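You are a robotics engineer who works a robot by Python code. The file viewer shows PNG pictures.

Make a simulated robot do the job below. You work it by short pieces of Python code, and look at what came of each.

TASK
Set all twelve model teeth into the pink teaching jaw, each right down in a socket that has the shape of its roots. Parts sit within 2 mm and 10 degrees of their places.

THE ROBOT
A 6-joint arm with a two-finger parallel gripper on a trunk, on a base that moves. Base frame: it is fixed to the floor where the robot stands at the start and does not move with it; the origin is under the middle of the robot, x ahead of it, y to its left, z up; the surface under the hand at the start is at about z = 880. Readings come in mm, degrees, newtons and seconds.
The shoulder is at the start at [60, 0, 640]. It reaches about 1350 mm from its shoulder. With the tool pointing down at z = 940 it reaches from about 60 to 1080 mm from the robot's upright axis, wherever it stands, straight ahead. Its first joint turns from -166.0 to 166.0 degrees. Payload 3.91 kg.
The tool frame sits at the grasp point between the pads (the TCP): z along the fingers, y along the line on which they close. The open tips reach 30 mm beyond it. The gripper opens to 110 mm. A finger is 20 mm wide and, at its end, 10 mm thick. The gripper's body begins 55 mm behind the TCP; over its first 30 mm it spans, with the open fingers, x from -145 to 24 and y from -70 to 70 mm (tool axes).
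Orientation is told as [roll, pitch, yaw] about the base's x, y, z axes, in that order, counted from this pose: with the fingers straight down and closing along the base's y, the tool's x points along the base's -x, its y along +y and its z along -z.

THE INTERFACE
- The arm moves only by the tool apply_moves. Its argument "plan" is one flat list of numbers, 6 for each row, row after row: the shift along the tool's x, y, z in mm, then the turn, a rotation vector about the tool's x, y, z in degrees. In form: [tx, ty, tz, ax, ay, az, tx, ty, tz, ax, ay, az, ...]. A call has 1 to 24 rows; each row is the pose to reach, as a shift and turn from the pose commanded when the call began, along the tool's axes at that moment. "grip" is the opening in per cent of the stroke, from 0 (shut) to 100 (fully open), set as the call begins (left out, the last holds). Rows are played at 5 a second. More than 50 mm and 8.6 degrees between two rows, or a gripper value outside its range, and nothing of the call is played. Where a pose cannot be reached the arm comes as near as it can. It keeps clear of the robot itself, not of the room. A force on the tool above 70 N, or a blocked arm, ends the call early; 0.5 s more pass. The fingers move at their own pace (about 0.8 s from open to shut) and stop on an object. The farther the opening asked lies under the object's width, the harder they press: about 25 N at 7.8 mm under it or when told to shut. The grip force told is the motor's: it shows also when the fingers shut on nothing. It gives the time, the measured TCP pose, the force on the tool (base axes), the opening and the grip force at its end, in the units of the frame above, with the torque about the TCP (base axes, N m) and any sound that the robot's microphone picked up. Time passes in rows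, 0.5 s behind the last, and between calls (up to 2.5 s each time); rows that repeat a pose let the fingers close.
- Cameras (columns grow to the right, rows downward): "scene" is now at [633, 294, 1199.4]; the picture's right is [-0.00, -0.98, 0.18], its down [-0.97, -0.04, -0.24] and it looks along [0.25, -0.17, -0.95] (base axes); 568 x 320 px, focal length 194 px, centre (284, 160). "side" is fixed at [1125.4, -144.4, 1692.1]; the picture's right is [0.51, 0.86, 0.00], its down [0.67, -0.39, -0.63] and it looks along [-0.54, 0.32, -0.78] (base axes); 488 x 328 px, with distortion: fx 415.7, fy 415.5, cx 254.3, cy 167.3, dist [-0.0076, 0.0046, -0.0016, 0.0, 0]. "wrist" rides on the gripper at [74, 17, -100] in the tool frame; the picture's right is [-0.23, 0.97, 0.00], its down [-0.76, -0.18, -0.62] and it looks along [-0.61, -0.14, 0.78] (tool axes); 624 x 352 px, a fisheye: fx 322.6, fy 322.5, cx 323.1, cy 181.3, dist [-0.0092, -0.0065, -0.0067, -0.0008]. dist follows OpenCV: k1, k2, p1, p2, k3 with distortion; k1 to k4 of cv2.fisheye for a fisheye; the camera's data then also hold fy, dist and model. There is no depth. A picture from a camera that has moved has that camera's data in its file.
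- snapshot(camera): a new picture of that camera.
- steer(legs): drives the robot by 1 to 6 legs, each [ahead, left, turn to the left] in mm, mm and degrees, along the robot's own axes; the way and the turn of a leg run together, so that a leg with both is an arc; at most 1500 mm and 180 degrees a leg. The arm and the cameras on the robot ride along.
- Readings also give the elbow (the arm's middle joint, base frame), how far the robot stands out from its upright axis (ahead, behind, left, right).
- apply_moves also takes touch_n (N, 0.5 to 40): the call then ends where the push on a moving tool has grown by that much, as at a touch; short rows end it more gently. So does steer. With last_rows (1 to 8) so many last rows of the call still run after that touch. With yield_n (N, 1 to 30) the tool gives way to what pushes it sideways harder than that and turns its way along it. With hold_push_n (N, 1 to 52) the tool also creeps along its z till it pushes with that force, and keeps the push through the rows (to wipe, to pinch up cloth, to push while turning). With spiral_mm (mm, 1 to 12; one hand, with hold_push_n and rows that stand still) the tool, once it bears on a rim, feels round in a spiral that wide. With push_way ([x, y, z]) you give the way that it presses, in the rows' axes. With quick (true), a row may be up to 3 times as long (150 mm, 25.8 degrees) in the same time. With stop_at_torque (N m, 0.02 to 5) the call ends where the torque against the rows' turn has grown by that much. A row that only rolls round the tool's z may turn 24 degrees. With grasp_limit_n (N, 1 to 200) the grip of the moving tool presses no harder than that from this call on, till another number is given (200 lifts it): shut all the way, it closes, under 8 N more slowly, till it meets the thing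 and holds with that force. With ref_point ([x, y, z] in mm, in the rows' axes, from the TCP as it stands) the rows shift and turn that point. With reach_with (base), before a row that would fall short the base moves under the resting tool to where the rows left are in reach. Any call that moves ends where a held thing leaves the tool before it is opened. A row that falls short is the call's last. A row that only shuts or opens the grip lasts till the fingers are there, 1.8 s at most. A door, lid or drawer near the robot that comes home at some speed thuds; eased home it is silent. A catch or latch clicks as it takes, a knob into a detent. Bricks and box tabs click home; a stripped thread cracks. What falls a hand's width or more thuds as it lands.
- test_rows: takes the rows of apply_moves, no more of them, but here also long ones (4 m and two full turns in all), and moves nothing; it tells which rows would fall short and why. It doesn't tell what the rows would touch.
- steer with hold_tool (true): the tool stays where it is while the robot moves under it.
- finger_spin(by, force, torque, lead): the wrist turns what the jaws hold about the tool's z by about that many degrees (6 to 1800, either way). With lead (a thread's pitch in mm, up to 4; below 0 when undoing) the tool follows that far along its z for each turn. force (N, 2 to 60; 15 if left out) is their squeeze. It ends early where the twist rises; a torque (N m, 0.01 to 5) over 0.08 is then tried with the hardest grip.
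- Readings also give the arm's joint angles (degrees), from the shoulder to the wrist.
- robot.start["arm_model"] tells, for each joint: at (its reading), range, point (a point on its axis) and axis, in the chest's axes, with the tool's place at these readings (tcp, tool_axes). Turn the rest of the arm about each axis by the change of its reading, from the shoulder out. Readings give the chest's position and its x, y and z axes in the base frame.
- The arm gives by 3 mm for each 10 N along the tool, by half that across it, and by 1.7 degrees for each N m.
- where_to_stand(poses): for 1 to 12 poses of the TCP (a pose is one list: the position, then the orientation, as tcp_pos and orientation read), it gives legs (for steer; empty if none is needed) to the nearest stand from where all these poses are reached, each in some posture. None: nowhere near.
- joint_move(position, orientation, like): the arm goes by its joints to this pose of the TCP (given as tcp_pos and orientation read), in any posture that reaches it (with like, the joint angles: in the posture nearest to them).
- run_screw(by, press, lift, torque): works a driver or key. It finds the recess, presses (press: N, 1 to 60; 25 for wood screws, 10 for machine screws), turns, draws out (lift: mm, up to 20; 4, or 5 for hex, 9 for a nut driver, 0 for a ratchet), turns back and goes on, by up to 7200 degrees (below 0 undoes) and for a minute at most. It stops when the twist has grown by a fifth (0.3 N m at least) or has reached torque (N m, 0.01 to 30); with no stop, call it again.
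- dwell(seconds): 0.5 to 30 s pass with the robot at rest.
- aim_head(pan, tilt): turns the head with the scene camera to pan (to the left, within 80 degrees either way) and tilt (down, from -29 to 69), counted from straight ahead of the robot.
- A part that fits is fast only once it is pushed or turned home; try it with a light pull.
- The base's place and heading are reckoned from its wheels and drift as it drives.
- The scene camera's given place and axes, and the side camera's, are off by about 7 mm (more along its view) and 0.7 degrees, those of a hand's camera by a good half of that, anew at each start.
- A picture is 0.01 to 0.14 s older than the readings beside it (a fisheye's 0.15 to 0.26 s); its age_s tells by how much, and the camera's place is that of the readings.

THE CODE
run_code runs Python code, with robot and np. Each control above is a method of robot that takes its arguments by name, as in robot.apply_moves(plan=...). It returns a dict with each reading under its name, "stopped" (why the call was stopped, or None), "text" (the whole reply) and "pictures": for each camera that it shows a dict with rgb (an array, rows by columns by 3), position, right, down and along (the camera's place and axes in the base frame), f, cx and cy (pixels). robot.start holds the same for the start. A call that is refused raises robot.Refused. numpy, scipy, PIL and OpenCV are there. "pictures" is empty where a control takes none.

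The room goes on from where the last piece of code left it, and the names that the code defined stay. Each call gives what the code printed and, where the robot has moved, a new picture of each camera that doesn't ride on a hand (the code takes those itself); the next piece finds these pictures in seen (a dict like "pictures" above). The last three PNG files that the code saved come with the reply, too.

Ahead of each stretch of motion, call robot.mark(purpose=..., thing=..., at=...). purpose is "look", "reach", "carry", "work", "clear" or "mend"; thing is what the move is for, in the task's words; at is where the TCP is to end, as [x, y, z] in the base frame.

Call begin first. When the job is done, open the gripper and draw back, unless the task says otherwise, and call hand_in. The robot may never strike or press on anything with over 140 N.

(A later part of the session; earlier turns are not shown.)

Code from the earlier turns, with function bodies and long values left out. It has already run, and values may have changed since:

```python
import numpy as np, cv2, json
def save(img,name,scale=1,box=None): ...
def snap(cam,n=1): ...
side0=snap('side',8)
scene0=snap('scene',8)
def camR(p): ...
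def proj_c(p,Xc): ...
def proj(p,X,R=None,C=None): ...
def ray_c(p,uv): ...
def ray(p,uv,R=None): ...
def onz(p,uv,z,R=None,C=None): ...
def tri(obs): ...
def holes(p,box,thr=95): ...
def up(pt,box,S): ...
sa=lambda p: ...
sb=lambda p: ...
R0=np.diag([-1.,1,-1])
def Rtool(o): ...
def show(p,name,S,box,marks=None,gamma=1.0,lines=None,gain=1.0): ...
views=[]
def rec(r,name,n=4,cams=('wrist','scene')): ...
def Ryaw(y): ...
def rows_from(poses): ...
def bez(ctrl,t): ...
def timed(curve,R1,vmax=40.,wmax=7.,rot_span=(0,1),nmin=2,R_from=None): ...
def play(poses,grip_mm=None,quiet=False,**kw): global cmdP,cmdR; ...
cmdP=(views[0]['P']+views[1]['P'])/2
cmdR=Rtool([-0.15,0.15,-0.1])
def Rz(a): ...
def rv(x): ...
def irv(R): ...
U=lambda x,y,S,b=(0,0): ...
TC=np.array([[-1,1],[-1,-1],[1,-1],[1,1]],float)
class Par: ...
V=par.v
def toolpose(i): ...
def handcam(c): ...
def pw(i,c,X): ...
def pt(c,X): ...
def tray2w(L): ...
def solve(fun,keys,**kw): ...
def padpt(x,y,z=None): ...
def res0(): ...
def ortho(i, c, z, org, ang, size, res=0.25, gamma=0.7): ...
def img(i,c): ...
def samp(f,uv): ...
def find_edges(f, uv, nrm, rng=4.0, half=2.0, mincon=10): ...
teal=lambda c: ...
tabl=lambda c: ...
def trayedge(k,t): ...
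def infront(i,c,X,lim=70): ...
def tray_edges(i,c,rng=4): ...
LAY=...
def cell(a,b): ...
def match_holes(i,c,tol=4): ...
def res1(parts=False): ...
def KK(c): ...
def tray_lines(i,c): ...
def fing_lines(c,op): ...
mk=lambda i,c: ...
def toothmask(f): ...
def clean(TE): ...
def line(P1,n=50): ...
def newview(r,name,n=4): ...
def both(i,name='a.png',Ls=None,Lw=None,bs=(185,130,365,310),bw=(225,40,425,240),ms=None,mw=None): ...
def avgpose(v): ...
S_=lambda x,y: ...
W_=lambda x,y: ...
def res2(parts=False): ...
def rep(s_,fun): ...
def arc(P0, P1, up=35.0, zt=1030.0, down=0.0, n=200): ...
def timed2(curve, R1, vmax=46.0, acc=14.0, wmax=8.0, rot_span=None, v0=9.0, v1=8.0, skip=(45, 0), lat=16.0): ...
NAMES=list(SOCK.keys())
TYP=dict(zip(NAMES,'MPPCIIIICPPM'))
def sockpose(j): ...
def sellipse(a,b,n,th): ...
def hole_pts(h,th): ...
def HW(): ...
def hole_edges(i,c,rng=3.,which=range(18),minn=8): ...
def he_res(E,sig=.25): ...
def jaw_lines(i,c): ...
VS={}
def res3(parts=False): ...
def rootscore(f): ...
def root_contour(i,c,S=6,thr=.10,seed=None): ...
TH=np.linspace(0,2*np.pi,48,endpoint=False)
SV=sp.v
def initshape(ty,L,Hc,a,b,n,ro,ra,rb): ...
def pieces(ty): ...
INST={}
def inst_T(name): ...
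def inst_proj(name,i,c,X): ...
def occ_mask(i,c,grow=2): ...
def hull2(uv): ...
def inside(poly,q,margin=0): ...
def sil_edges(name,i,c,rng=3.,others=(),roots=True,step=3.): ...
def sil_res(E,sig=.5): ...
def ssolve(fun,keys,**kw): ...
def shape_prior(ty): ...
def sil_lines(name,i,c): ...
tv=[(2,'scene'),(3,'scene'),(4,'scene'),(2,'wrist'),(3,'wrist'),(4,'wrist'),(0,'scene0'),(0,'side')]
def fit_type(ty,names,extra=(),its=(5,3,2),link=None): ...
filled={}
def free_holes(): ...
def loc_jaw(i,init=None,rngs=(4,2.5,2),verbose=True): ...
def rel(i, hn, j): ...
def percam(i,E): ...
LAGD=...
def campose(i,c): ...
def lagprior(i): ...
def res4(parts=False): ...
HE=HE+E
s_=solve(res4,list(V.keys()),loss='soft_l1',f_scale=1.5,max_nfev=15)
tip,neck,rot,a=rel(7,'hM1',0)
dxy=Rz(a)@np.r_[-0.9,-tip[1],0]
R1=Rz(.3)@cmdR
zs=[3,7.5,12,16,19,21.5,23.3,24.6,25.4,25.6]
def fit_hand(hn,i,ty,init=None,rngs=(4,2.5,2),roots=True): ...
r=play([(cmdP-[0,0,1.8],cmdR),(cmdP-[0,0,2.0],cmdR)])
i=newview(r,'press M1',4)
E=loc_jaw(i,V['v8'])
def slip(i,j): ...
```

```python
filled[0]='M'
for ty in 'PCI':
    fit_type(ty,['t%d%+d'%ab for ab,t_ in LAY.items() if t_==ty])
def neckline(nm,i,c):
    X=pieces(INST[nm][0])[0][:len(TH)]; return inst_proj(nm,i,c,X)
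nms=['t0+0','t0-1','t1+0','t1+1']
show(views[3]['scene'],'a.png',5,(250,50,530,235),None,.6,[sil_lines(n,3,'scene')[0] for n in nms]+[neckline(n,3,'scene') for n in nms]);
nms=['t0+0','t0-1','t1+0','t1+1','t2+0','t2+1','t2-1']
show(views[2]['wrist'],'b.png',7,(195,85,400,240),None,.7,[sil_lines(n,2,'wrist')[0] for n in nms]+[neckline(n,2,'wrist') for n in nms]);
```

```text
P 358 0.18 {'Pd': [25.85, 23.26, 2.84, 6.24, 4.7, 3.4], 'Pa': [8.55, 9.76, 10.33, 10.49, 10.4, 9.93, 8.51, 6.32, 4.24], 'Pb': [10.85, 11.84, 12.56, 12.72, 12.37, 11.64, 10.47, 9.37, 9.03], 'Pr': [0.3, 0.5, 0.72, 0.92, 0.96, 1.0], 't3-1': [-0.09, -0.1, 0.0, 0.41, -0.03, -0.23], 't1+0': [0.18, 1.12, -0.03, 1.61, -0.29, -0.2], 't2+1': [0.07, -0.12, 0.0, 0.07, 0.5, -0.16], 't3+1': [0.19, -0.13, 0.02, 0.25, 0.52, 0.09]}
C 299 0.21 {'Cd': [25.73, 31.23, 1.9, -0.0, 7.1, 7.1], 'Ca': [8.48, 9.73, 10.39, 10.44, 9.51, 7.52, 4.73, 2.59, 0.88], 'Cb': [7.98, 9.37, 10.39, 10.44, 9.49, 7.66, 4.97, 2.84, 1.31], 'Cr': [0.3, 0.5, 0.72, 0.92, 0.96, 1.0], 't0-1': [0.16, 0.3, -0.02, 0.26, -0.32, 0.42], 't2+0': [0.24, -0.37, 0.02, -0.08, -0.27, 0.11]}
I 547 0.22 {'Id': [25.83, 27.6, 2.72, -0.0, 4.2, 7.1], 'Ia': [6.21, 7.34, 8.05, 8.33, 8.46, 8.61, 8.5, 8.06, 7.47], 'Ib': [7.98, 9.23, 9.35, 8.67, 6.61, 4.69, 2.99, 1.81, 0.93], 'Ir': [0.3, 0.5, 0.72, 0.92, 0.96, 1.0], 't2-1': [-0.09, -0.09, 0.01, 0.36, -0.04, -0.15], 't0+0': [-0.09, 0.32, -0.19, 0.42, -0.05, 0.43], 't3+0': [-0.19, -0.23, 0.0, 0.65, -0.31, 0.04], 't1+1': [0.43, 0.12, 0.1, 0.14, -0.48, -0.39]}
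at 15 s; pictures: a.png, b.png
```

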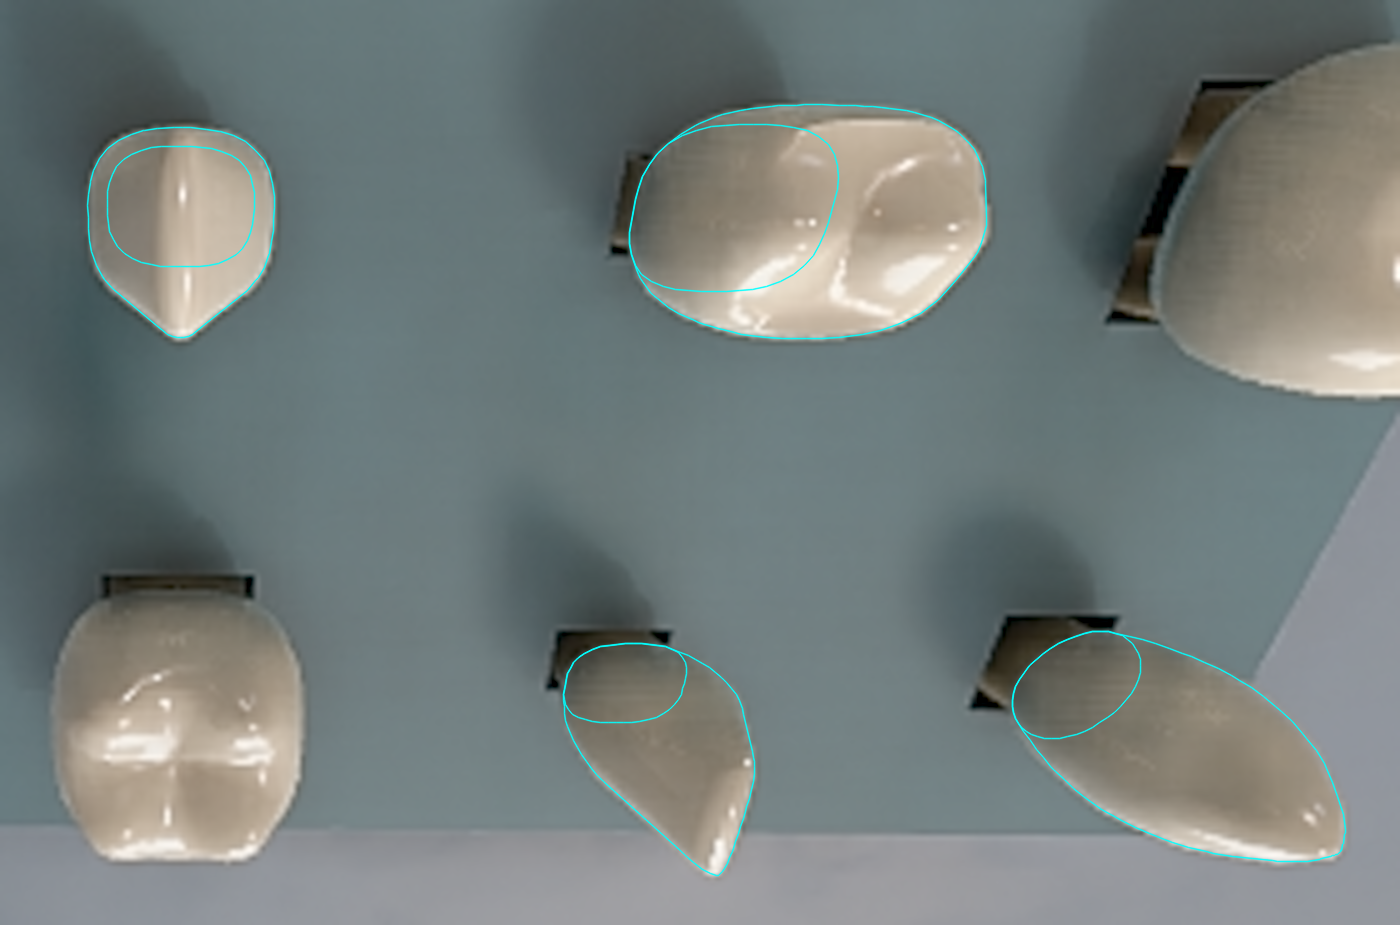

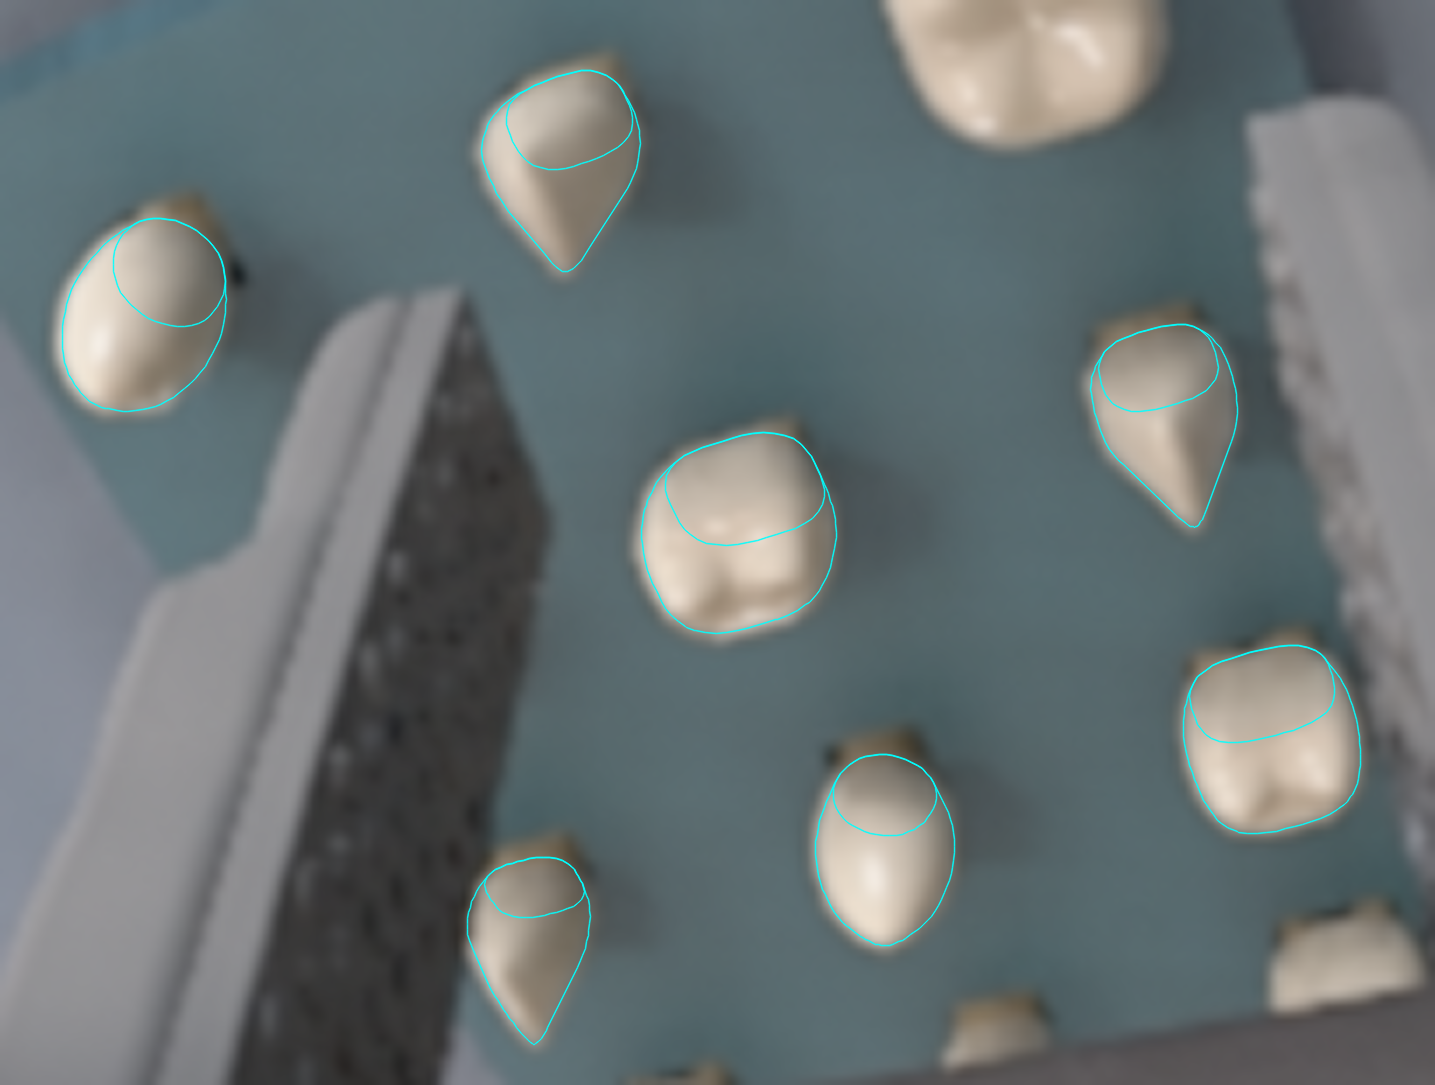

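```python
OFF=np.array([0.3,-0.3,2.6])
def ease(poses,f=.12):
    # split the last step so the hand comes to rest softly
    P0=poses[-2][0] if len(poses)>1 else cmdP
    P,R=poses[-1]; return poses[:-1]+[(P+(P0-P)*f,R),(P,R)]
def nv(r,name,n=3):
    i=newview(r,name,n); avgpose(views[i]); return i
THING={'M':'molar model tooth','P':'premolar model tooth','C':'canine model tooth','I':'incisor model tooth'}
def release(j,open_mm,relax=2.3,rise=44):
    robot.mark(purpose='clear',thing=THING[TYP[NAMES[j]]],at=(cmdP+OFF+[0,0,rise]).tolist())
    zs=[relax*.8,relax,relax+4,relax+15,rise-13,rise-3.5,rise]
    r=play([(cmdP+[0,0,z],cmdR) for z in zs],grip_mm=open_mm)
    return nv(r,'clear '+NAMES[j])
GH={'M':8.8,'P':9.2,'C':9.5,'I':8.3}
def reach(ab,open_mm,zt=1005):
    ty=LAY[ab]; T=tray2w(cell(*ab)+[0,0,30+GH[ty]])[0]
    robot.mark(purpose='reach',thing=THING[ty],at=T.tolist())
    G_=T-OFF; c=arc(cmdP,G_,up=0,zt=max(zt,cmdP[2]+6),down=36)
    r=play(ease(timed2(c,Ryaw(V['tray'][3]-.1),skip=(0,45),v1=4)),grip_mm=open_mm)
    return nv(r,'pre t%d%+d'%ab)
ic=release(0,42)
i=reach((1,0),42)
both(ic,'a.png',bs=(185,120,365,300),bw=(225,0,425,200))
both(i,'b.png',tray_lines(i,'scene'),tray_lines(i,'wrist'),bs=(185,140,365,320))
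```

```text
t 17.0 rows 7 stop None cmd [705.71  87.17 992.3 ] tcp [705.7, 87.2, 993.3] [0.0, 0.1, 37.2] F [-0.5, -0.3, 0.7] T [-0.01, 0.05, 0.02] open 42.2 0.0 {"joints allow a turn about the tool's z of": [200.0, -140.0]}
t 20.1 rows 14 stop None cmd [688.44 417.23 939.59] tcp [687.3, 418.5, 942.4] [0.3, 0.1, 26.3] F [0.6, -0.2, -0.2] T [-0.02, 0.04, 0.01] open 42.2 0.0 {"joints allow a turn about the tool's z of": [160.0, -180.0]}
at 20 s; pictures: scene, side, a.png, b.png
```

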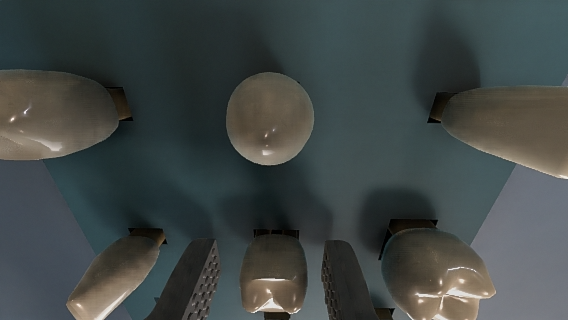

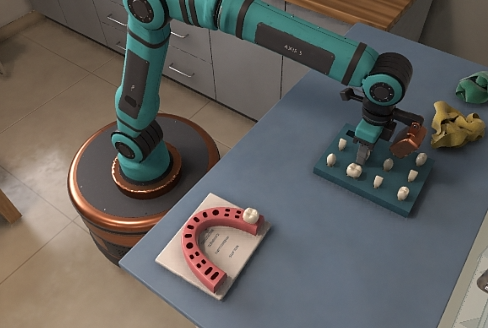

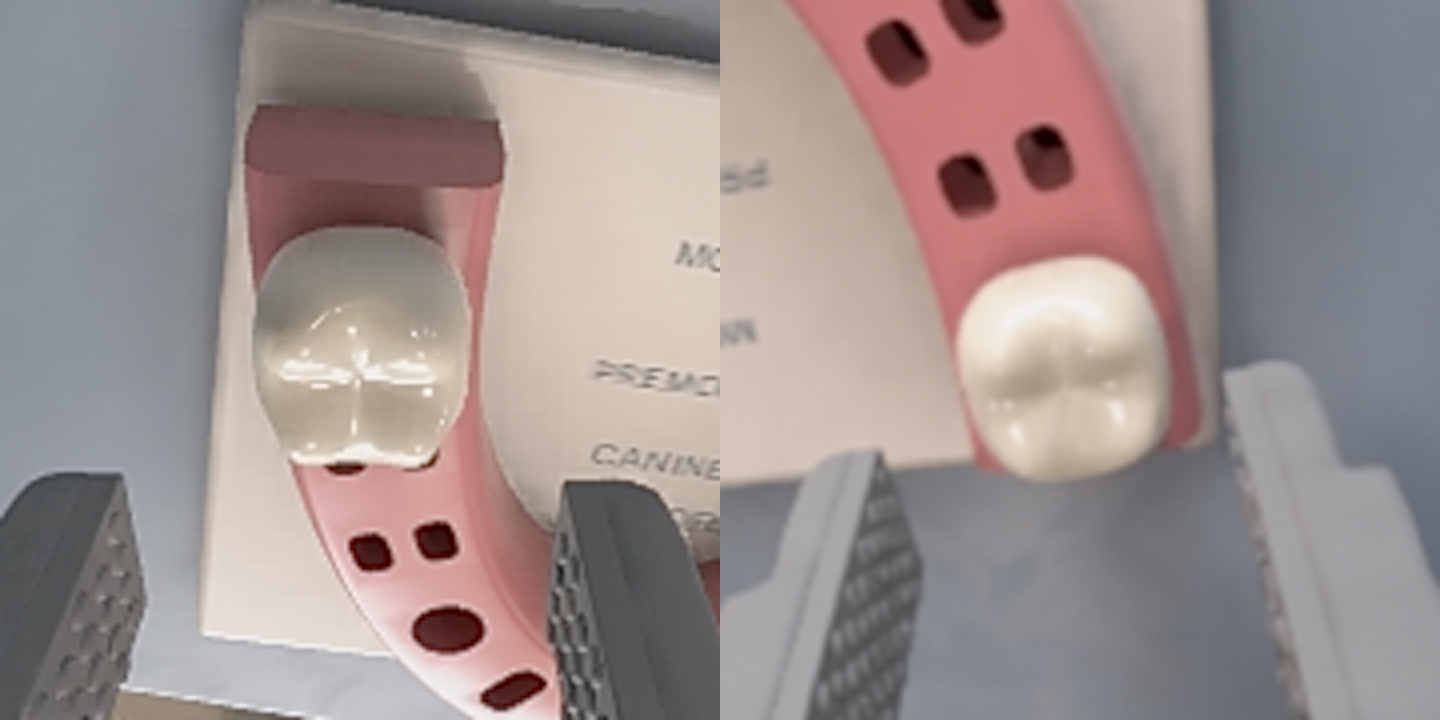

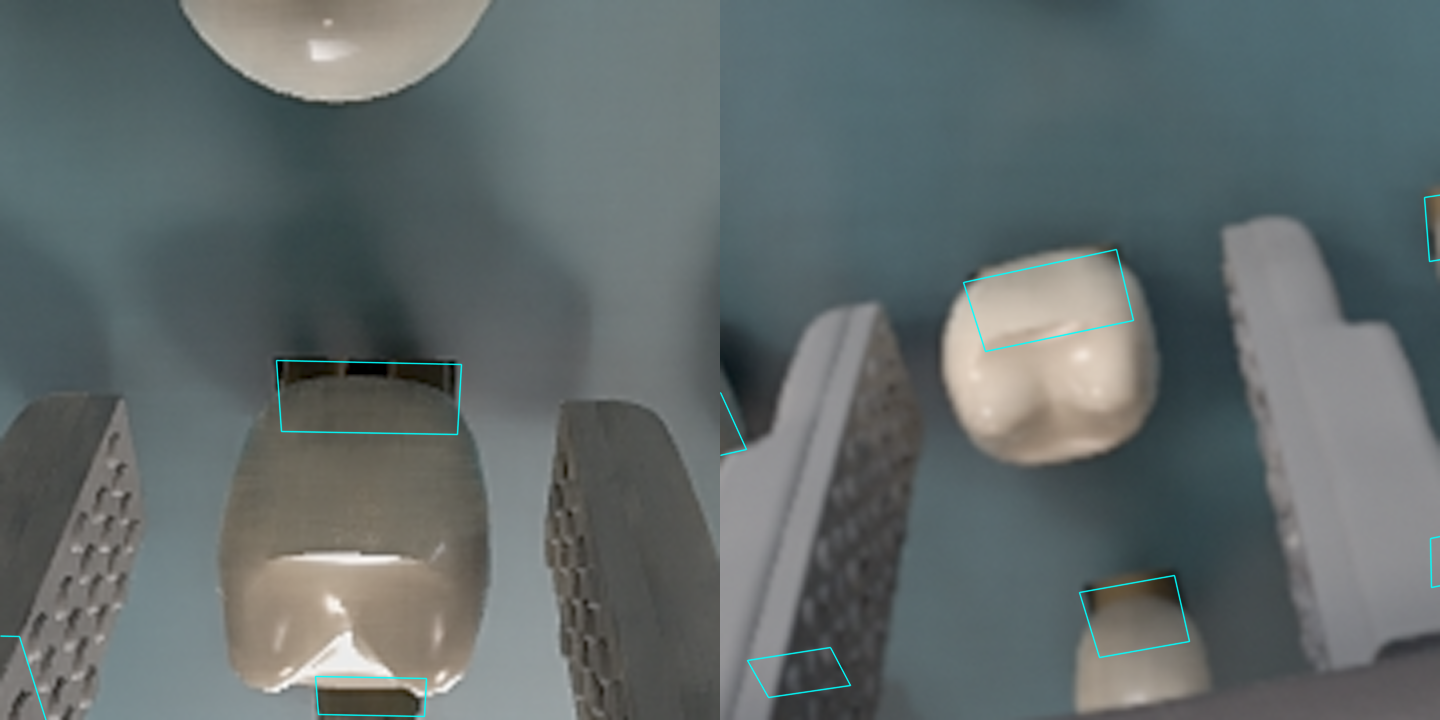

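```python
taken={(0,1)}
def thole_pts(ab,k,t):
    a=TC[k];b=TC[(k+1)%4]; L=(a[None]*(1-t)[:,None]+b[None]*t[:,None])*V['h'+LAY[ab]]
    return tray2w(np.c_[L,np.zeros(len(t))]+cell(*ab))
def thole_edges(i,c,rng):
    out=[]; om=occ_mask(i,c); f=img(i,c)
    polys=[hull2(inst_proj('t%d%+d'%ab,i,c,pieces(ty)[0])) for ab,ty in LAY.items() if ab not in taken and infront(i,c,tray2w(cell(*ab)+[0,0,30]),80).all()]
    for ab in taken:
        for k in range(4):
            t=np.linspace(.2,.8,5); X=thole_pts(ab,k,t)
            if not infront(i,c,X,62).all(): continue
            nout=Rz(V['tray'][3])@np.r_[(TC[k]+TC[(k+1)%4])/2,0]
            uv=pw(i,c,X); tg=pw(i,c,thole_pts(ab,k,t+1e-3))-uv; n=np.c_[-tg[:,1],tg[:,0]]; n/=np.linalg.norm(n,axis=1)[:,None]
            n*=np.sign(((pw(i,c,X+nout)-uv)*n).sum(1))[:,None]
            q,ok,ci,co=find_edges(f,uv,n,rng,mincon=12)
            ok&=(ci.sum(1)<co.sum(1)*.8)&(co[:,1]>co[:,0]*1.08)
            ok&=~om[np.clip(np.round(q[:,1]).astype(int),0,f.shape[0]-1),np.clip(np.round(q[:,0]).astype(int),0,f.shape[1]-1)]
            for p2 in polys: ok&=~inside(p2,uv,4)
            if ok.sum()>1: out.append((i,c,ab,k,t[ok],q[ok],n[ok]))
    return out
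def loc_tray(i,rngs=(6,3,2)):
    k='v%d'%i; nms=['t%d%+d'%ab for ab in LAY if ab not in taken]
    for rng in rngs:
        E=[e for nm in nms for c in ('scene','wrist') for e in sil_edges(nm,i,c,rng,roots=False)]
        T=clean(tray_edges(i,'scene',rng)+tray_edges(i,'wrist',rng)); H=thole_edges(i,'scene',rng)+thole_edges(i,'wrist',rng)
        def fun():
            r=[sil_res(E,1.2),V[k]/[3,3,3,.12,.12,.2]]
            r+=[((pw(i,c,trayedge(k_,t))-q)*n).sum(1)/.6 for i_,c,k_,t,q,n in T]
            r+=[((pw(i,c,thole_pts(ab,k_,t))-q)*n).sum(1)/.6 for i_,c,ab,k_,t,q,n in H]
            return np.concatenate(r)
        solve(fun,[k],loss='soft_l1',f_scale=.6)
    print('tray loc',i,len(E),len(T),len(H),np.median(np.abs(sil_res(E,1))).round(2),'dev',V[k],'true-cmd',toolpose(i)[1]-views[i]['cmdP'])
def tooth_in_hand(i,ab):
    nm='t%d%+d'%ab; R,t=inst_T(nm); Rw,Pw=toolpose(i); hn='pre'+nm; INST[hn]=(LAY[ab],'hand',None)
    p0=np.r_[R0@Rw.T@(t-Pw),irv(R0@Rw.T@R)]; SV[hn]=p0.copy()
    for rng in (3,2):
        E=[e for c in ('scene','wrist') for e in sil_edges(hn,i,c,rng,roots=False)]
        ssolve(lambda:np.concatenate([sil_res(E,.8),(SV[hn]-p0)/[.5,.5,.3,1,1,2]]),[hn],loss='soft_l1',f_scale=.7)
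    b=SV[hn][:3]+rv(SV[hn][3:])@[0,0,35]
    print('cell in hand',R0@Rw.T@(tray2w(cell(*ab))[0]-Pw),'bulge',b,'rot',SV[hn][3:],len(sil_res(E)),np.median(np.abs(sil_res(E,1))).round(2)); return b
def check_seat(j,vi,verbose=True):
    nm='s'+NAMES[j]; ty=TYP[NAMES[j]]; INST[nm]=(ty,'sock',j); SV[nm]=np.array([0,0,-26.2,0,0,0.])
    oth=['s'+NAMES[k] for k in (j-1,j+1) if 0<=k<12 and 's'+NAMES[k] in INST]
    for rng in (4,2):
        E=[e for i in vi for c in ('scene','wrist') for e in sil_edges(nm,i,c,rng,others=oth,roots=False)]
        ssolve(lambda:np.concatenate([sil_res(E,.8),(SV[nm]-[0,0,-26.2,0,0,0])/[.7,.7,5,3,3,5]]),[nm],loss='soft_l1',f_scale=.7)
    if verbose: print('seat',nm,SV[nm],len(sil_res(E)),np.median(np.abs(sil_res(E,1))).round(2))
def loc_jaw(i,init=None,rngs=(4,2.5,2),verbose=True,lag=(.1,.1,.5,.03)):
    k='v%d'%i; l='l%d'%i; V[l]=np.zeros(4)
    if init is not None: V[k]=np.array(init,float)
    for rng in rngs:
        E=hole_edges(i,'scene',rng,free_holes())+hole_edges(i,'wrist',rng,free_holes())
        solve(lambda:np.concatenate([he_res(E),V[k]/[4,4,3,.15,.15,.4],V[l]/lag]),[k,l],loss='soft_l1',f_scale=.7)
    rr=he_res(E,.5)
    if verbose: print('loc',i,len(E),len(rr),'rms',rr.std().round(2),'dev',V[k],'lag',V[l],'true-cmd',toolpose(i)[1]-views[i]['cmdP'])
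    JE[i]=E
    return E
JE={}
loc_jaw(ic,V['v9']); check_seat(0,[ic])
loc_tray(i); b=tooth_in_hand(i,(1,0))
```

```text
loc 10 23 603 rms 0.13 dev [-0.48 -1.5   0.26  0.04 -0.05 -0.  ] lag [ 0.07 -0.11 -0.47  0.  ] true-cmd [-0.39 -0.69  1.76]
seat sML [ -0.28   0.06 -26.32  -0.51   0.34  -0.05] 122 0.2
tray loc 11 13 4 1 0.46 dev [ 0.38 -0.2   1.2  -0.34  0.11 -0.16] true-cmd [-0.37  1.32  3.61]
cell in hand [  0.1   -1.78 -40.21] bulge [ -0.26  -1.7  -25.08] rot [ 0.86 -0.5  -1.09] 117 0.27
at 20 s; pictures: none, as the robot has not moved
```

```python
def nudge(d,dyaw=0,**kw):
    dw=cmdR@R0@np.array(d,float); R1=Rz(dyaw)@cmdR
    return play([(cmdP+dw,R1)],**kw)
r=nudge([-.1,-1.4,-.5])
i=nv(r,'pre2 t1+0'); loc_tray(i); b=tooth_in_hand(i,(1,0))
def grip(ab):
    r=play([(cmdP,cmdR)],grip_mm=0); i=nv(r,'grip t%d%+d'%ab); return i
if abs(b[1])<.8:
    i=grip((1,0))
both(i,'b.png',bs=(185,140,365,320))
```

```text
t 21.2 rows 1 stop None cmd [688.96 415.93 939.09] tcp [687.9, 417.4, 942.6] [0.3, 0.0, 26.3] F [-0.4, 0.2, -0.6] T [0.0, 0.01, 0.0] open 42.2 0.0 {"joints allow a turn about the tool's z of": [160.0, -180.0]}
tray loc 12 13 4 1 0.37 dev [ 0.41 -0.32 -0.35 -0.06  0.1  -0.15] true-cmd [-0.04  1.07  2.77]
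cell in hand [ -0.1   -0.16 -38.87] bulge [ -0.18  -0.1  -23.9 ] rot [ 0.77 -0.02 -0.4 ] 113 0.2
t 21.8 rows 1 stop None cmd [688.96 415.93 939.09] tcp [688.8, 415.9, 943.1] [0.2, 0.0, 26.3] F [0.7, 0.8, 1.4] T [0.12, 0.04, -0.01] open 24.0 25.1 {'mean force': [-0.14, 0.42, 0.78], "joints allow a turn about the tool's z of": [160.0, -180.0]}
at 22 s; pictures: scene, side, b.png
```

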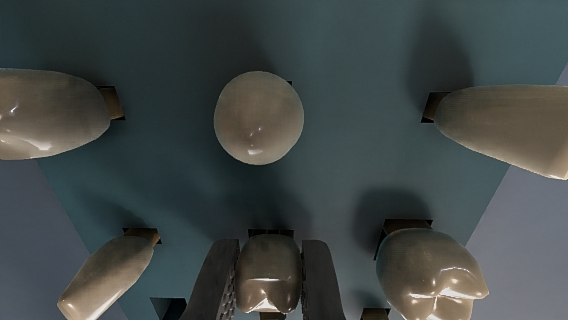

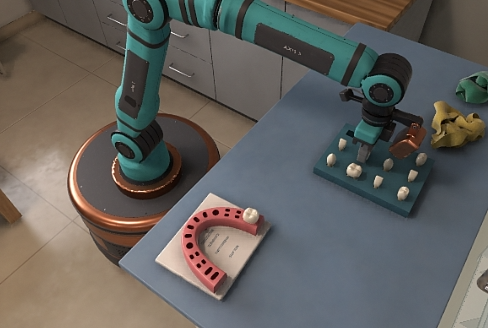

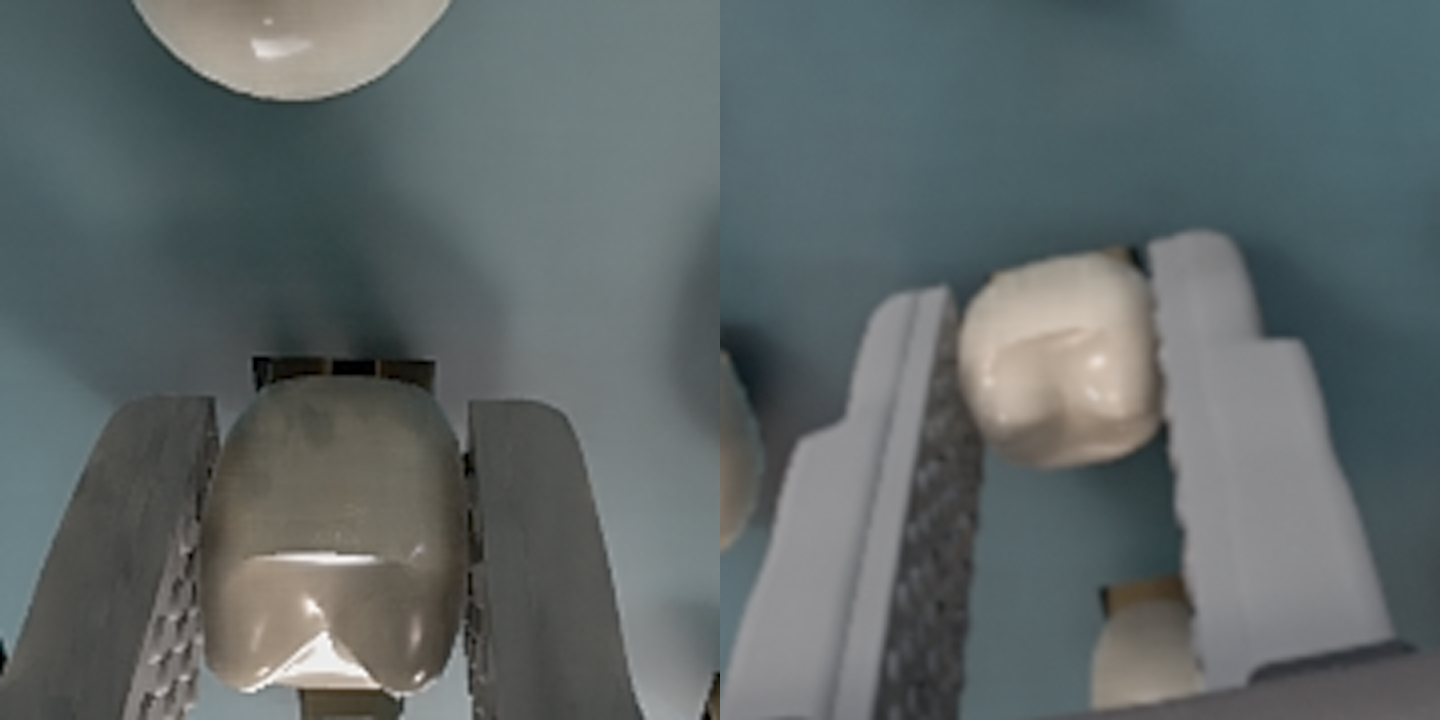

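```python
OFFJ=np.array([0.0,-0.9,2.5])
def sock_yaw(j):
    a=sockpose(j)[1]
    return a-180 if a>95 else a
def carry(ab,j,hover=6.,yaw=None,down=30,zt=1034):
    taken.add(ab); S0,_=sockpose(j); a=sock_yaw(j) if yaw is None else yaw
    robot.mark(purpose='carry',thing=THING[LAY[ab]],at=(S0+[0,0,32.7]).tolist())
    G_=S0+[0,0,59+hover]-OFFJ
    r=play(ease(timed2(arc(cmdP,G_,up=55,zt=zt,down=down),Ryaw(a-.15),skip=(60,down+12),v1=4)))
    return nv(r,'hover '+NAMES[j])
def look(i,hn,name='a.png'):
    both(i,name,sil_lines(hn,i,'scene')+jaw_lines(i,'scene'),sil_lines(hn,i,'wrist')+jaw_lines(i,'wrist'),bs=(185,140,365,320),bw=(235,30,415,210))
def jaw_lines(i,c):
    th=np.linspace(0,2*np.pi,28,endpoint=False); return [pw(i,c,hole_pts(h,th)) for h in free_holes() if infront(i,c,hole_pts(h,th)).all()]
i=carry((1,0),1)
loc_jaw(i,V['v10'],rngs=(6,3,2))
fit_hand('hP1',i,'P',[0,0,-59,0,0,0])
tv=tv+[(12,'scene'),(12,'wrist')]
fit_type('P',['t%d%+d'%ab for ab,t_ in LAY.items() if t_=='P'],[('hP1',i)],its=(3,2))
print(rel(i,'hP1',1)); look(i,'hP1')
```

```text
t 26.1 rows 16 stop None cmd [682.97  67.6  983.57] tcp [682.8, 68.5, 986.7] [0.3, 0.1, 43.7] F [0.3, -0.9, -0.4] T [0.01, 0.02, 0.02] open 24.0 25.2 {"joints allow a turn about the tool's z of": [210.0, -130.0]}
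loc 14 24 600 rms 0.14 dev [-0.61 -1.57 -0.37  0.06  0.01  0.  ] lag [ 0.29 -0.55  1.47  0.  ] true-cmd [-0.78 -0.65  1.74]
hand hP1 [  0.74  -0.54 -59.7   -0.99  -0.16  -0.54] 126 0.23
P 645 0.17 {'Pd': [25.92, 23.18, 2.84, 6.26, 4.81, 3.32], 'Pa': [8.64, 9.88, 10.35, 10.51, 10.41, 9.94, 8.55, 6.07, 3.68], 'Pb': [10.99, 11.88, 12.54, 12.72, 12.47, 11.67, 10.39, 9.46, 9.2], 'Pr': [0.3, 0.61, 0.72, 0.92, 0.96, 1.0], 't3-1': [-0.07, -0.08, 0.01, 0.48, 0.04, -0.13], 't1+0': [-0.11, 0.26, -0.08, 0.41, 0.15, -0.45], 't2+1': [0.05, -0.13, 0.01, 0.2, 0.36, 0.12], 't3+1': [0.16, -0.1, 0.02, 0.27, 0.57, 0.05], 'hP1': [0.93, -0.57, -59.64, -1.12, -0.48, -0.04]}
(array([0.44, 0.33, 4.59]), array([ 0.27,  0.76, 30.51]), array([-0.94, -0.38, -0.29]), np.float64(44.00784679833107))
at 26 s; pictures: scene, side, a.png
```

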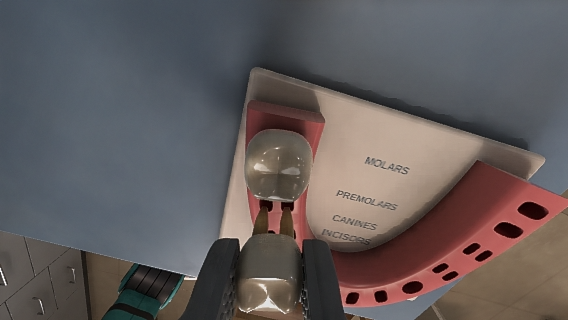

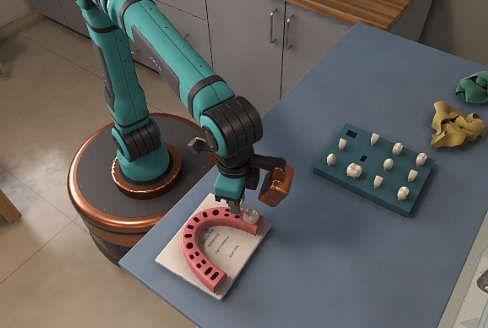

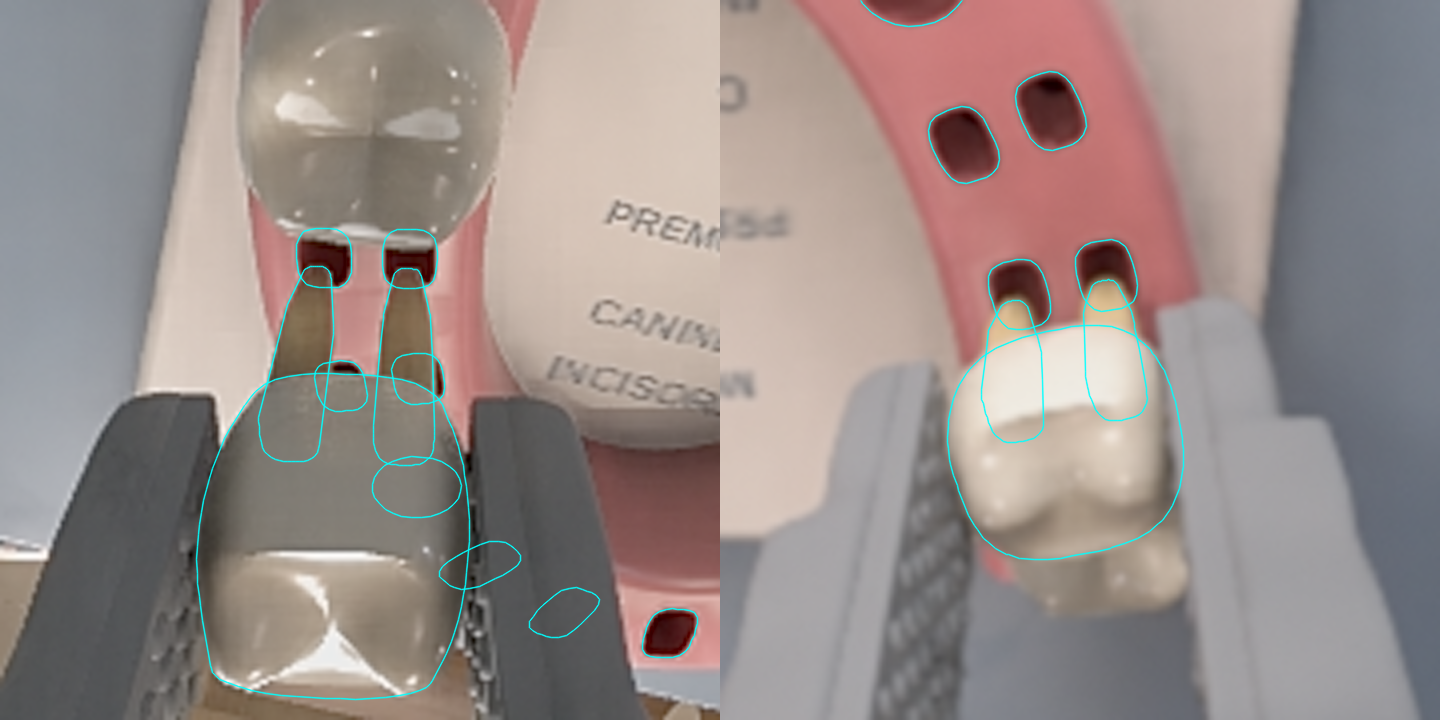

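```python
STEADY=np.array([0.0,-0.55,2.6])
def insert(i,hn,j,press=2.0,blend=.25,depth=26.4,stop_at=None,fixyaw=True):
    global cmdP
    tip,neck,rot,a=rel(i,hn,j); Rw,Pw=toolpose(i)
    off=STEADY*(1-blend)+(Pw-views[i]['cmdP'])*blend; off[2]=STEADY[2]
    m=.35*tip+.65*neck
    G_=Pw-Rz(a)@np.r_[m[:2],tip[2]]-off   # commanded pose with the root tip at gum level
    R1=Rz(-rot[2] if fixyaw else 0)@cmdR
    d0=G_[2]-cmdP[2]; d1=depth+press if stop_at is None else stop_at
    ds=[d1,d1-.4,d1-1.8,d1-4.3,d1-8]; ds=[x for x in ds if x>d0+1]
    n=int(np.ceil((ds[-1]-d0)/4.8)); ds=list(np.linspace(d0,ds[-1],n+1)[1:-1])+ds[::-1]
    poses=[]
    for d in ds:
        w=min(1,(d-d0)/5); poses.append((np.r_[cmdP[:2]*(1-w)+G_[:2]*w,G_[2]-d],R1))
    r=play(poses,touch_n=12)
    k=nv(r,'down '+NAMES[j])
    if r['stopped']: print(r['text'])
    loc_jaw(k,V['v%d'%i]); print('rel',rel(k,hn,j)[:3],'slip',slip(i,k)); return k,r
k,r=insert(i,'hP1',1)
both(k,'a.png',bs=(185,140,365,320),bw=(235,30,415,210))
```

```text
t 28.3 rows 10 stop None cmd [682.58  66.86 949.72] tcp [682.9, 68.2, 954.1] [0.2, -0.3, 44.4] F [-0.5, 1.1, 6.6] T [0.09, 0.09, -0.03] open 24.0 24.8 {"joints allow a turn about the tool's z of": [210.0, -130.0]}
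loc 15 14 361 rms 0.15 dev [-0.47 -1.83  0.27  0.05 -0.06 -0.07] lag [ 0.17 -0.    0.61  0.01] true-cmd [-0.55 -0.6   4.61]
rel (array([  0.4 ,   0.06, -26.38]), array([-0.02,  0.44, -0.46]), array([-0.85, -0.92,  0.22])) slip [('scene', 0.544, [-0.14000000059604645, -0.07000000029802322]), ('wrist', 0.91, [0.12999999523162842, 1.659999966621399])]
at 28 s; pictures: scene, side, a.png
```

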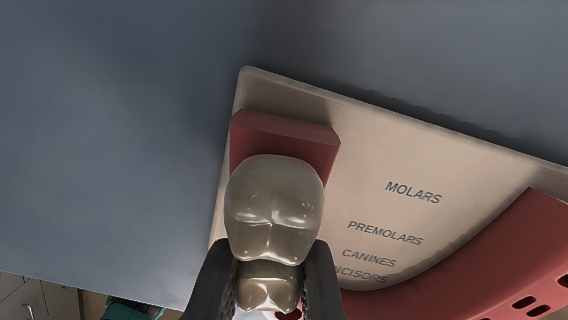

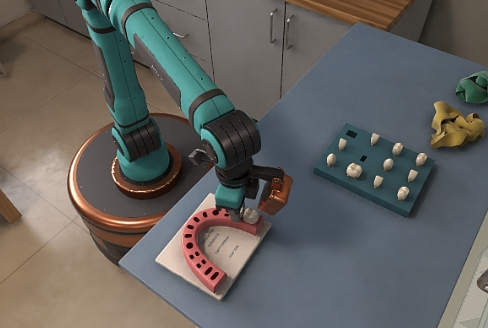

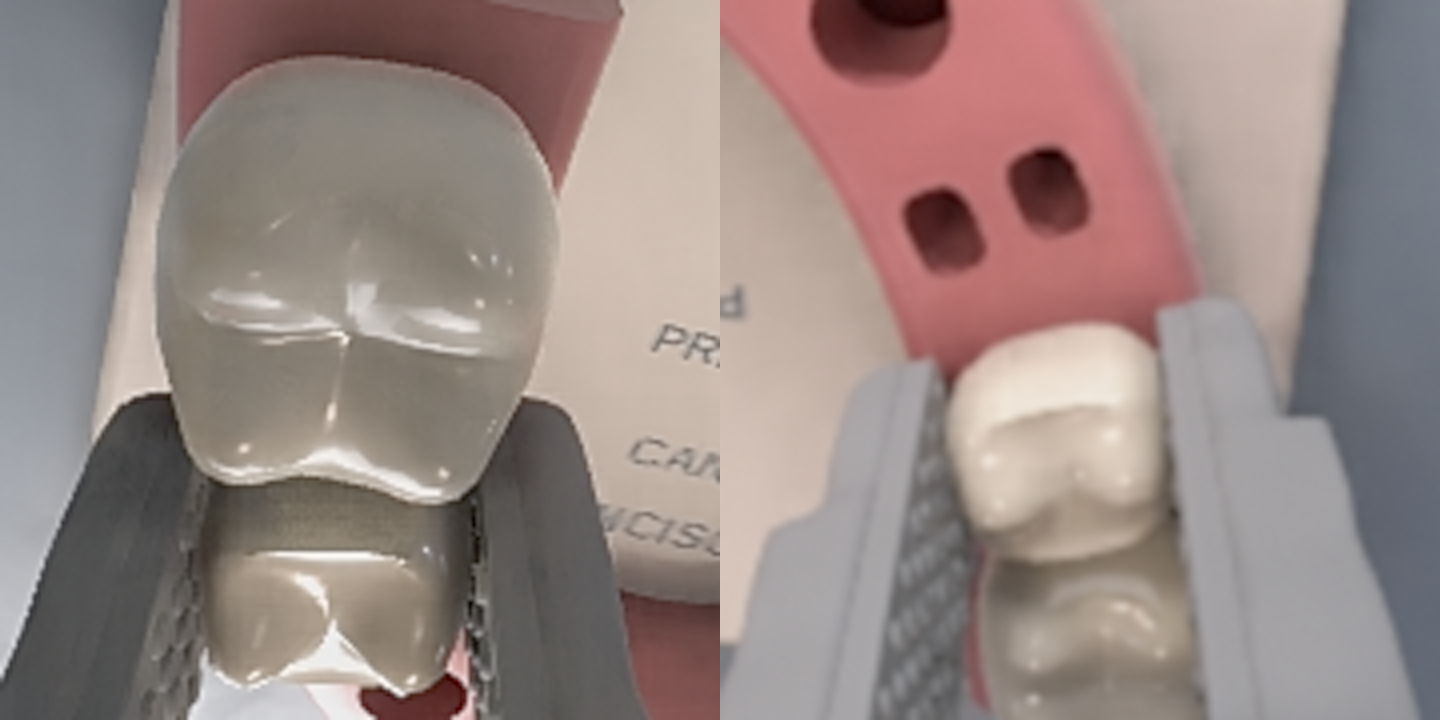

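```python
OFF=np.array([0.,0.7,3.0]); OFFJ=np.array([-.4,-.7,2.0]); STEADY=np.array([-.2,-.58,2.6])
OPEN={'M':46,'P':42,'C':38,'I':36}
def next_pick(j,kdown,ab):
    filled[j]=TYP[NAMES[j]]; op=max(OPEN[LAY[ab]],views[kdown]['opening']+10)
    ic=release(j,op)
    loc_jaw(ic,V['v%d'%kdown]); check_seat(j,[ic]); CLEAR[j]=ic
    both(ic,'a.png',bs=(185,120,365,300),bw=(225,0,425,200))
    if abs(SV['s'+NAMES[j]][2]+26.3)>1.0: print('CHECK SEAT'); return ic,None
    i=reach(ab,op); loc_tray(i); b=tooth_in_hand(i,ab)
    both(i,'b.png',tray_lines(i,'scene'),tray_lines(i,'wrist'),bs=(185,140,365,320))
    return i,b
CLEAR={0:10}
i,b=next_pick(1,k,(2,1))
```

```text
t 30.2 rows 7 stop None cmd [682.58  66.86 993.72] tcp [681.3, 68.0, 994.7] [-0.1, -0.4, 44.3] F [-0.1, -0.5, -0.1] T [-0.02, 0.01, -0.02] open 41.8 0.0 {"joints allow a turn about the tool's z of": [210.0, -130.0]}
loc 16 21 565 rms 0.13 dev [-0.36 -2.37 -0.34  0.03 -0.   -0.02] lag [ 0.31 -0.3  -0.45  0.01] true-cmd [-1.07 -0.9   0.97]
seat sP2L [ -0.02   0.12 -26.2    0.06   0.41   0.71] 72 0.17
t 34.1 rows 16 stop None cmd [716.34 496.63 939.19] tcp [716.6, 497.8, 942.1] [0.2, -0.2, 26.1] F [0.0, 1.8, 0.0] T [0.0, 0.01, -0.03] open 41.8 0.0 {"joints allow a turn about the tool's z of": [160.0, -180.0]}
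tray loc 17 13 3 4 0.39 dev [ 0.29 -0.41  0.45 -0.06  0.05 -0.15] true-cmd [0.32 0.72 2.96]
cell in hand [ -0.35   0.09 -39.16] bulge [ -0.16  -0.04 -24.05] rot [-0.56  0.4  -0.34] 116 0.18
at 34 s; pictures: scene, side, a.png, b.png
```

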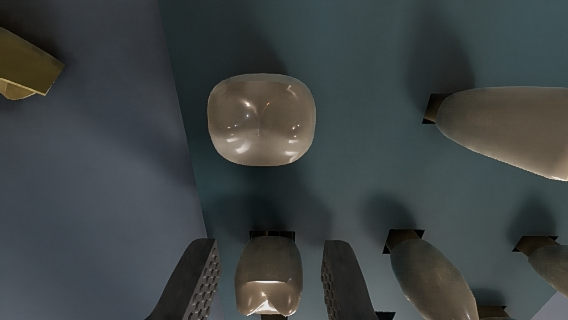

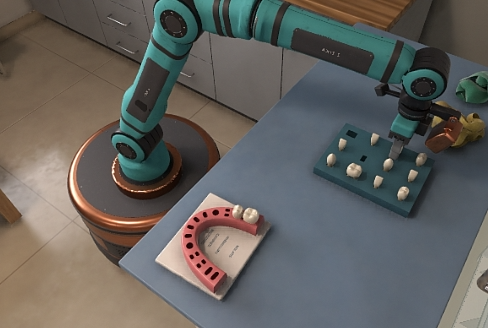

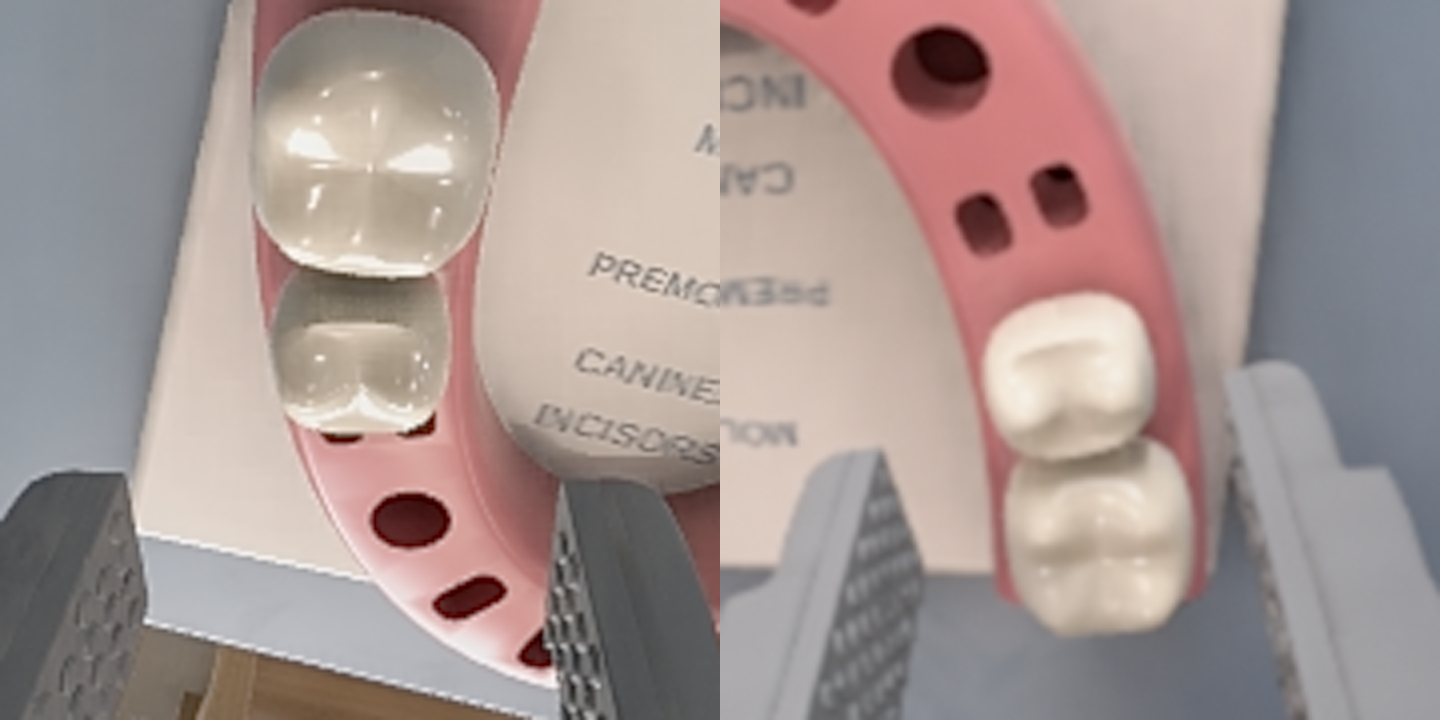

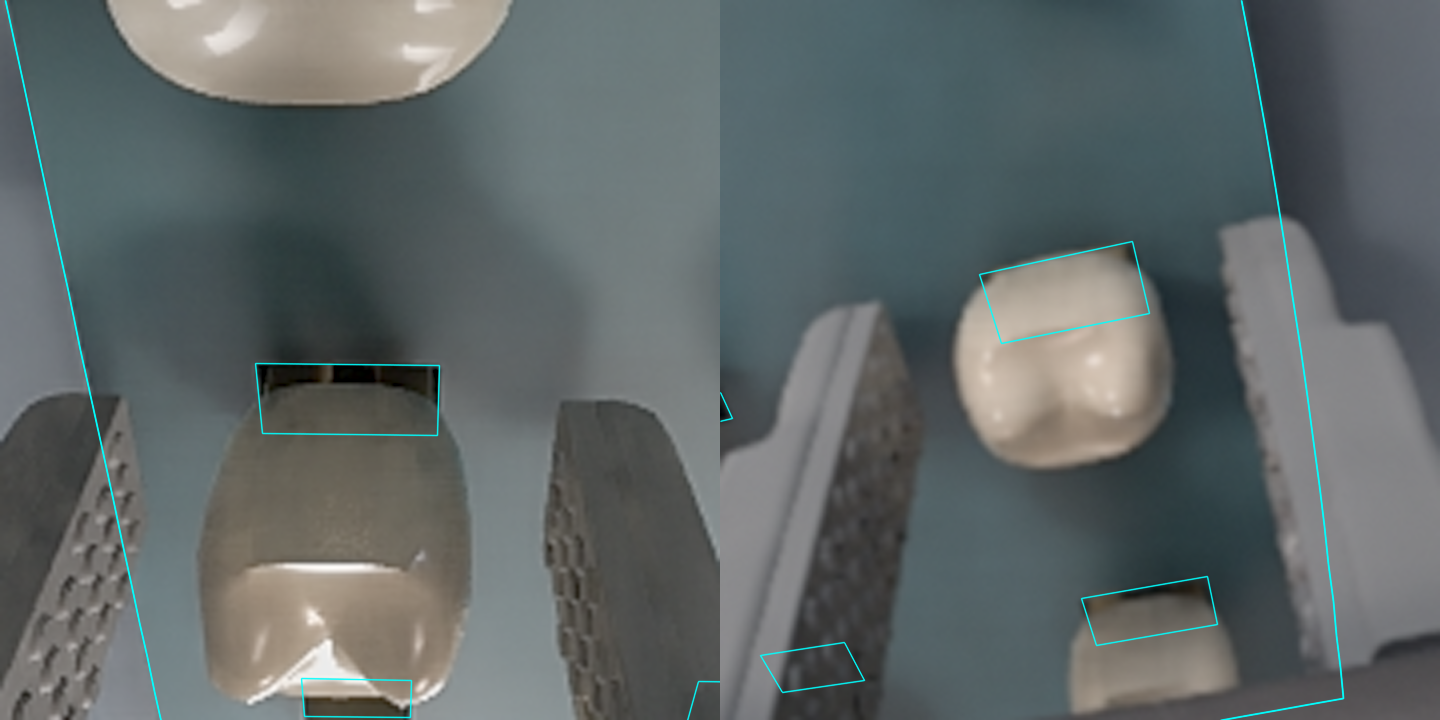

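```python
WID={'M':29.3,'P':24.,'C':19.5,'I':17.}
lastdev=V['v15'].copy()
def grip_carry(ab,j,hn,**kw):
    g=grip(ab); ty=LAY[ab]
    if abs(views[g]['opening']-WID[ty])>2.2 or views[g]['r']['grip_force']<15:
        print('GRIP ODD'); both(g,'a.png',bs=(185,140,365,320)); return g
    i=carry(ab,j,**kw)
    loc_jaw(i,lastdev,rngs=(6,3,2)); fit_hand(hn,i,ty,[0,0,-50.3-GH[ty],0,0,0]); print('rel',rel(i,hn,j)); look(i,hn); return i
i=grip_carry((2,1),2,'hP2')
```

```text
t 34.7 rows 1 stop None cmd [716.34 496.63 939.19] tcp [716.6, 496.7, 943.8] [0.2, -0.1, 26.1] F [-0.6, 0.1, -0.3] T [-0.02, 0.0, -0.02] open 23.7 24.6 {'mean force': [0.24, -0.13, -0.19], "joints allow a turn about the tool's z of": [160.0, -180.0]}
t 39.6 rows 19 stop None cmd [667.14  49.42 984.07] tcp [666.3, 49.3, 986.3] [0.0, -0.3, 51.8] F [1.0, 0.4, 0.1] T [0.01, 0.05, 0.02] open 23.7 25.3 {"joints allow a turn about the tool's z of": [220.0, -120.0]}
loc 19 25 600 rms 0.13 dev [-1.   -2.   -0.27  0.03 -0.05 -0.01] lag [0.29 0.02 0.54 0.01] true-cmd [-0.92 -1.76  2.18]
hand hP2 [  0.18  -0.31 -59.49  -0.15  -0.22   0.33] 134 0.19
rel (array([-0.65, -0.66,  5.7 ]), array([-0.9 , -0.54, 31.62]), array([-0.26, -0.53, -0.11]), np.float64(52.296894066494076))
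at 40 s; pictures: scene, side, a.png
```

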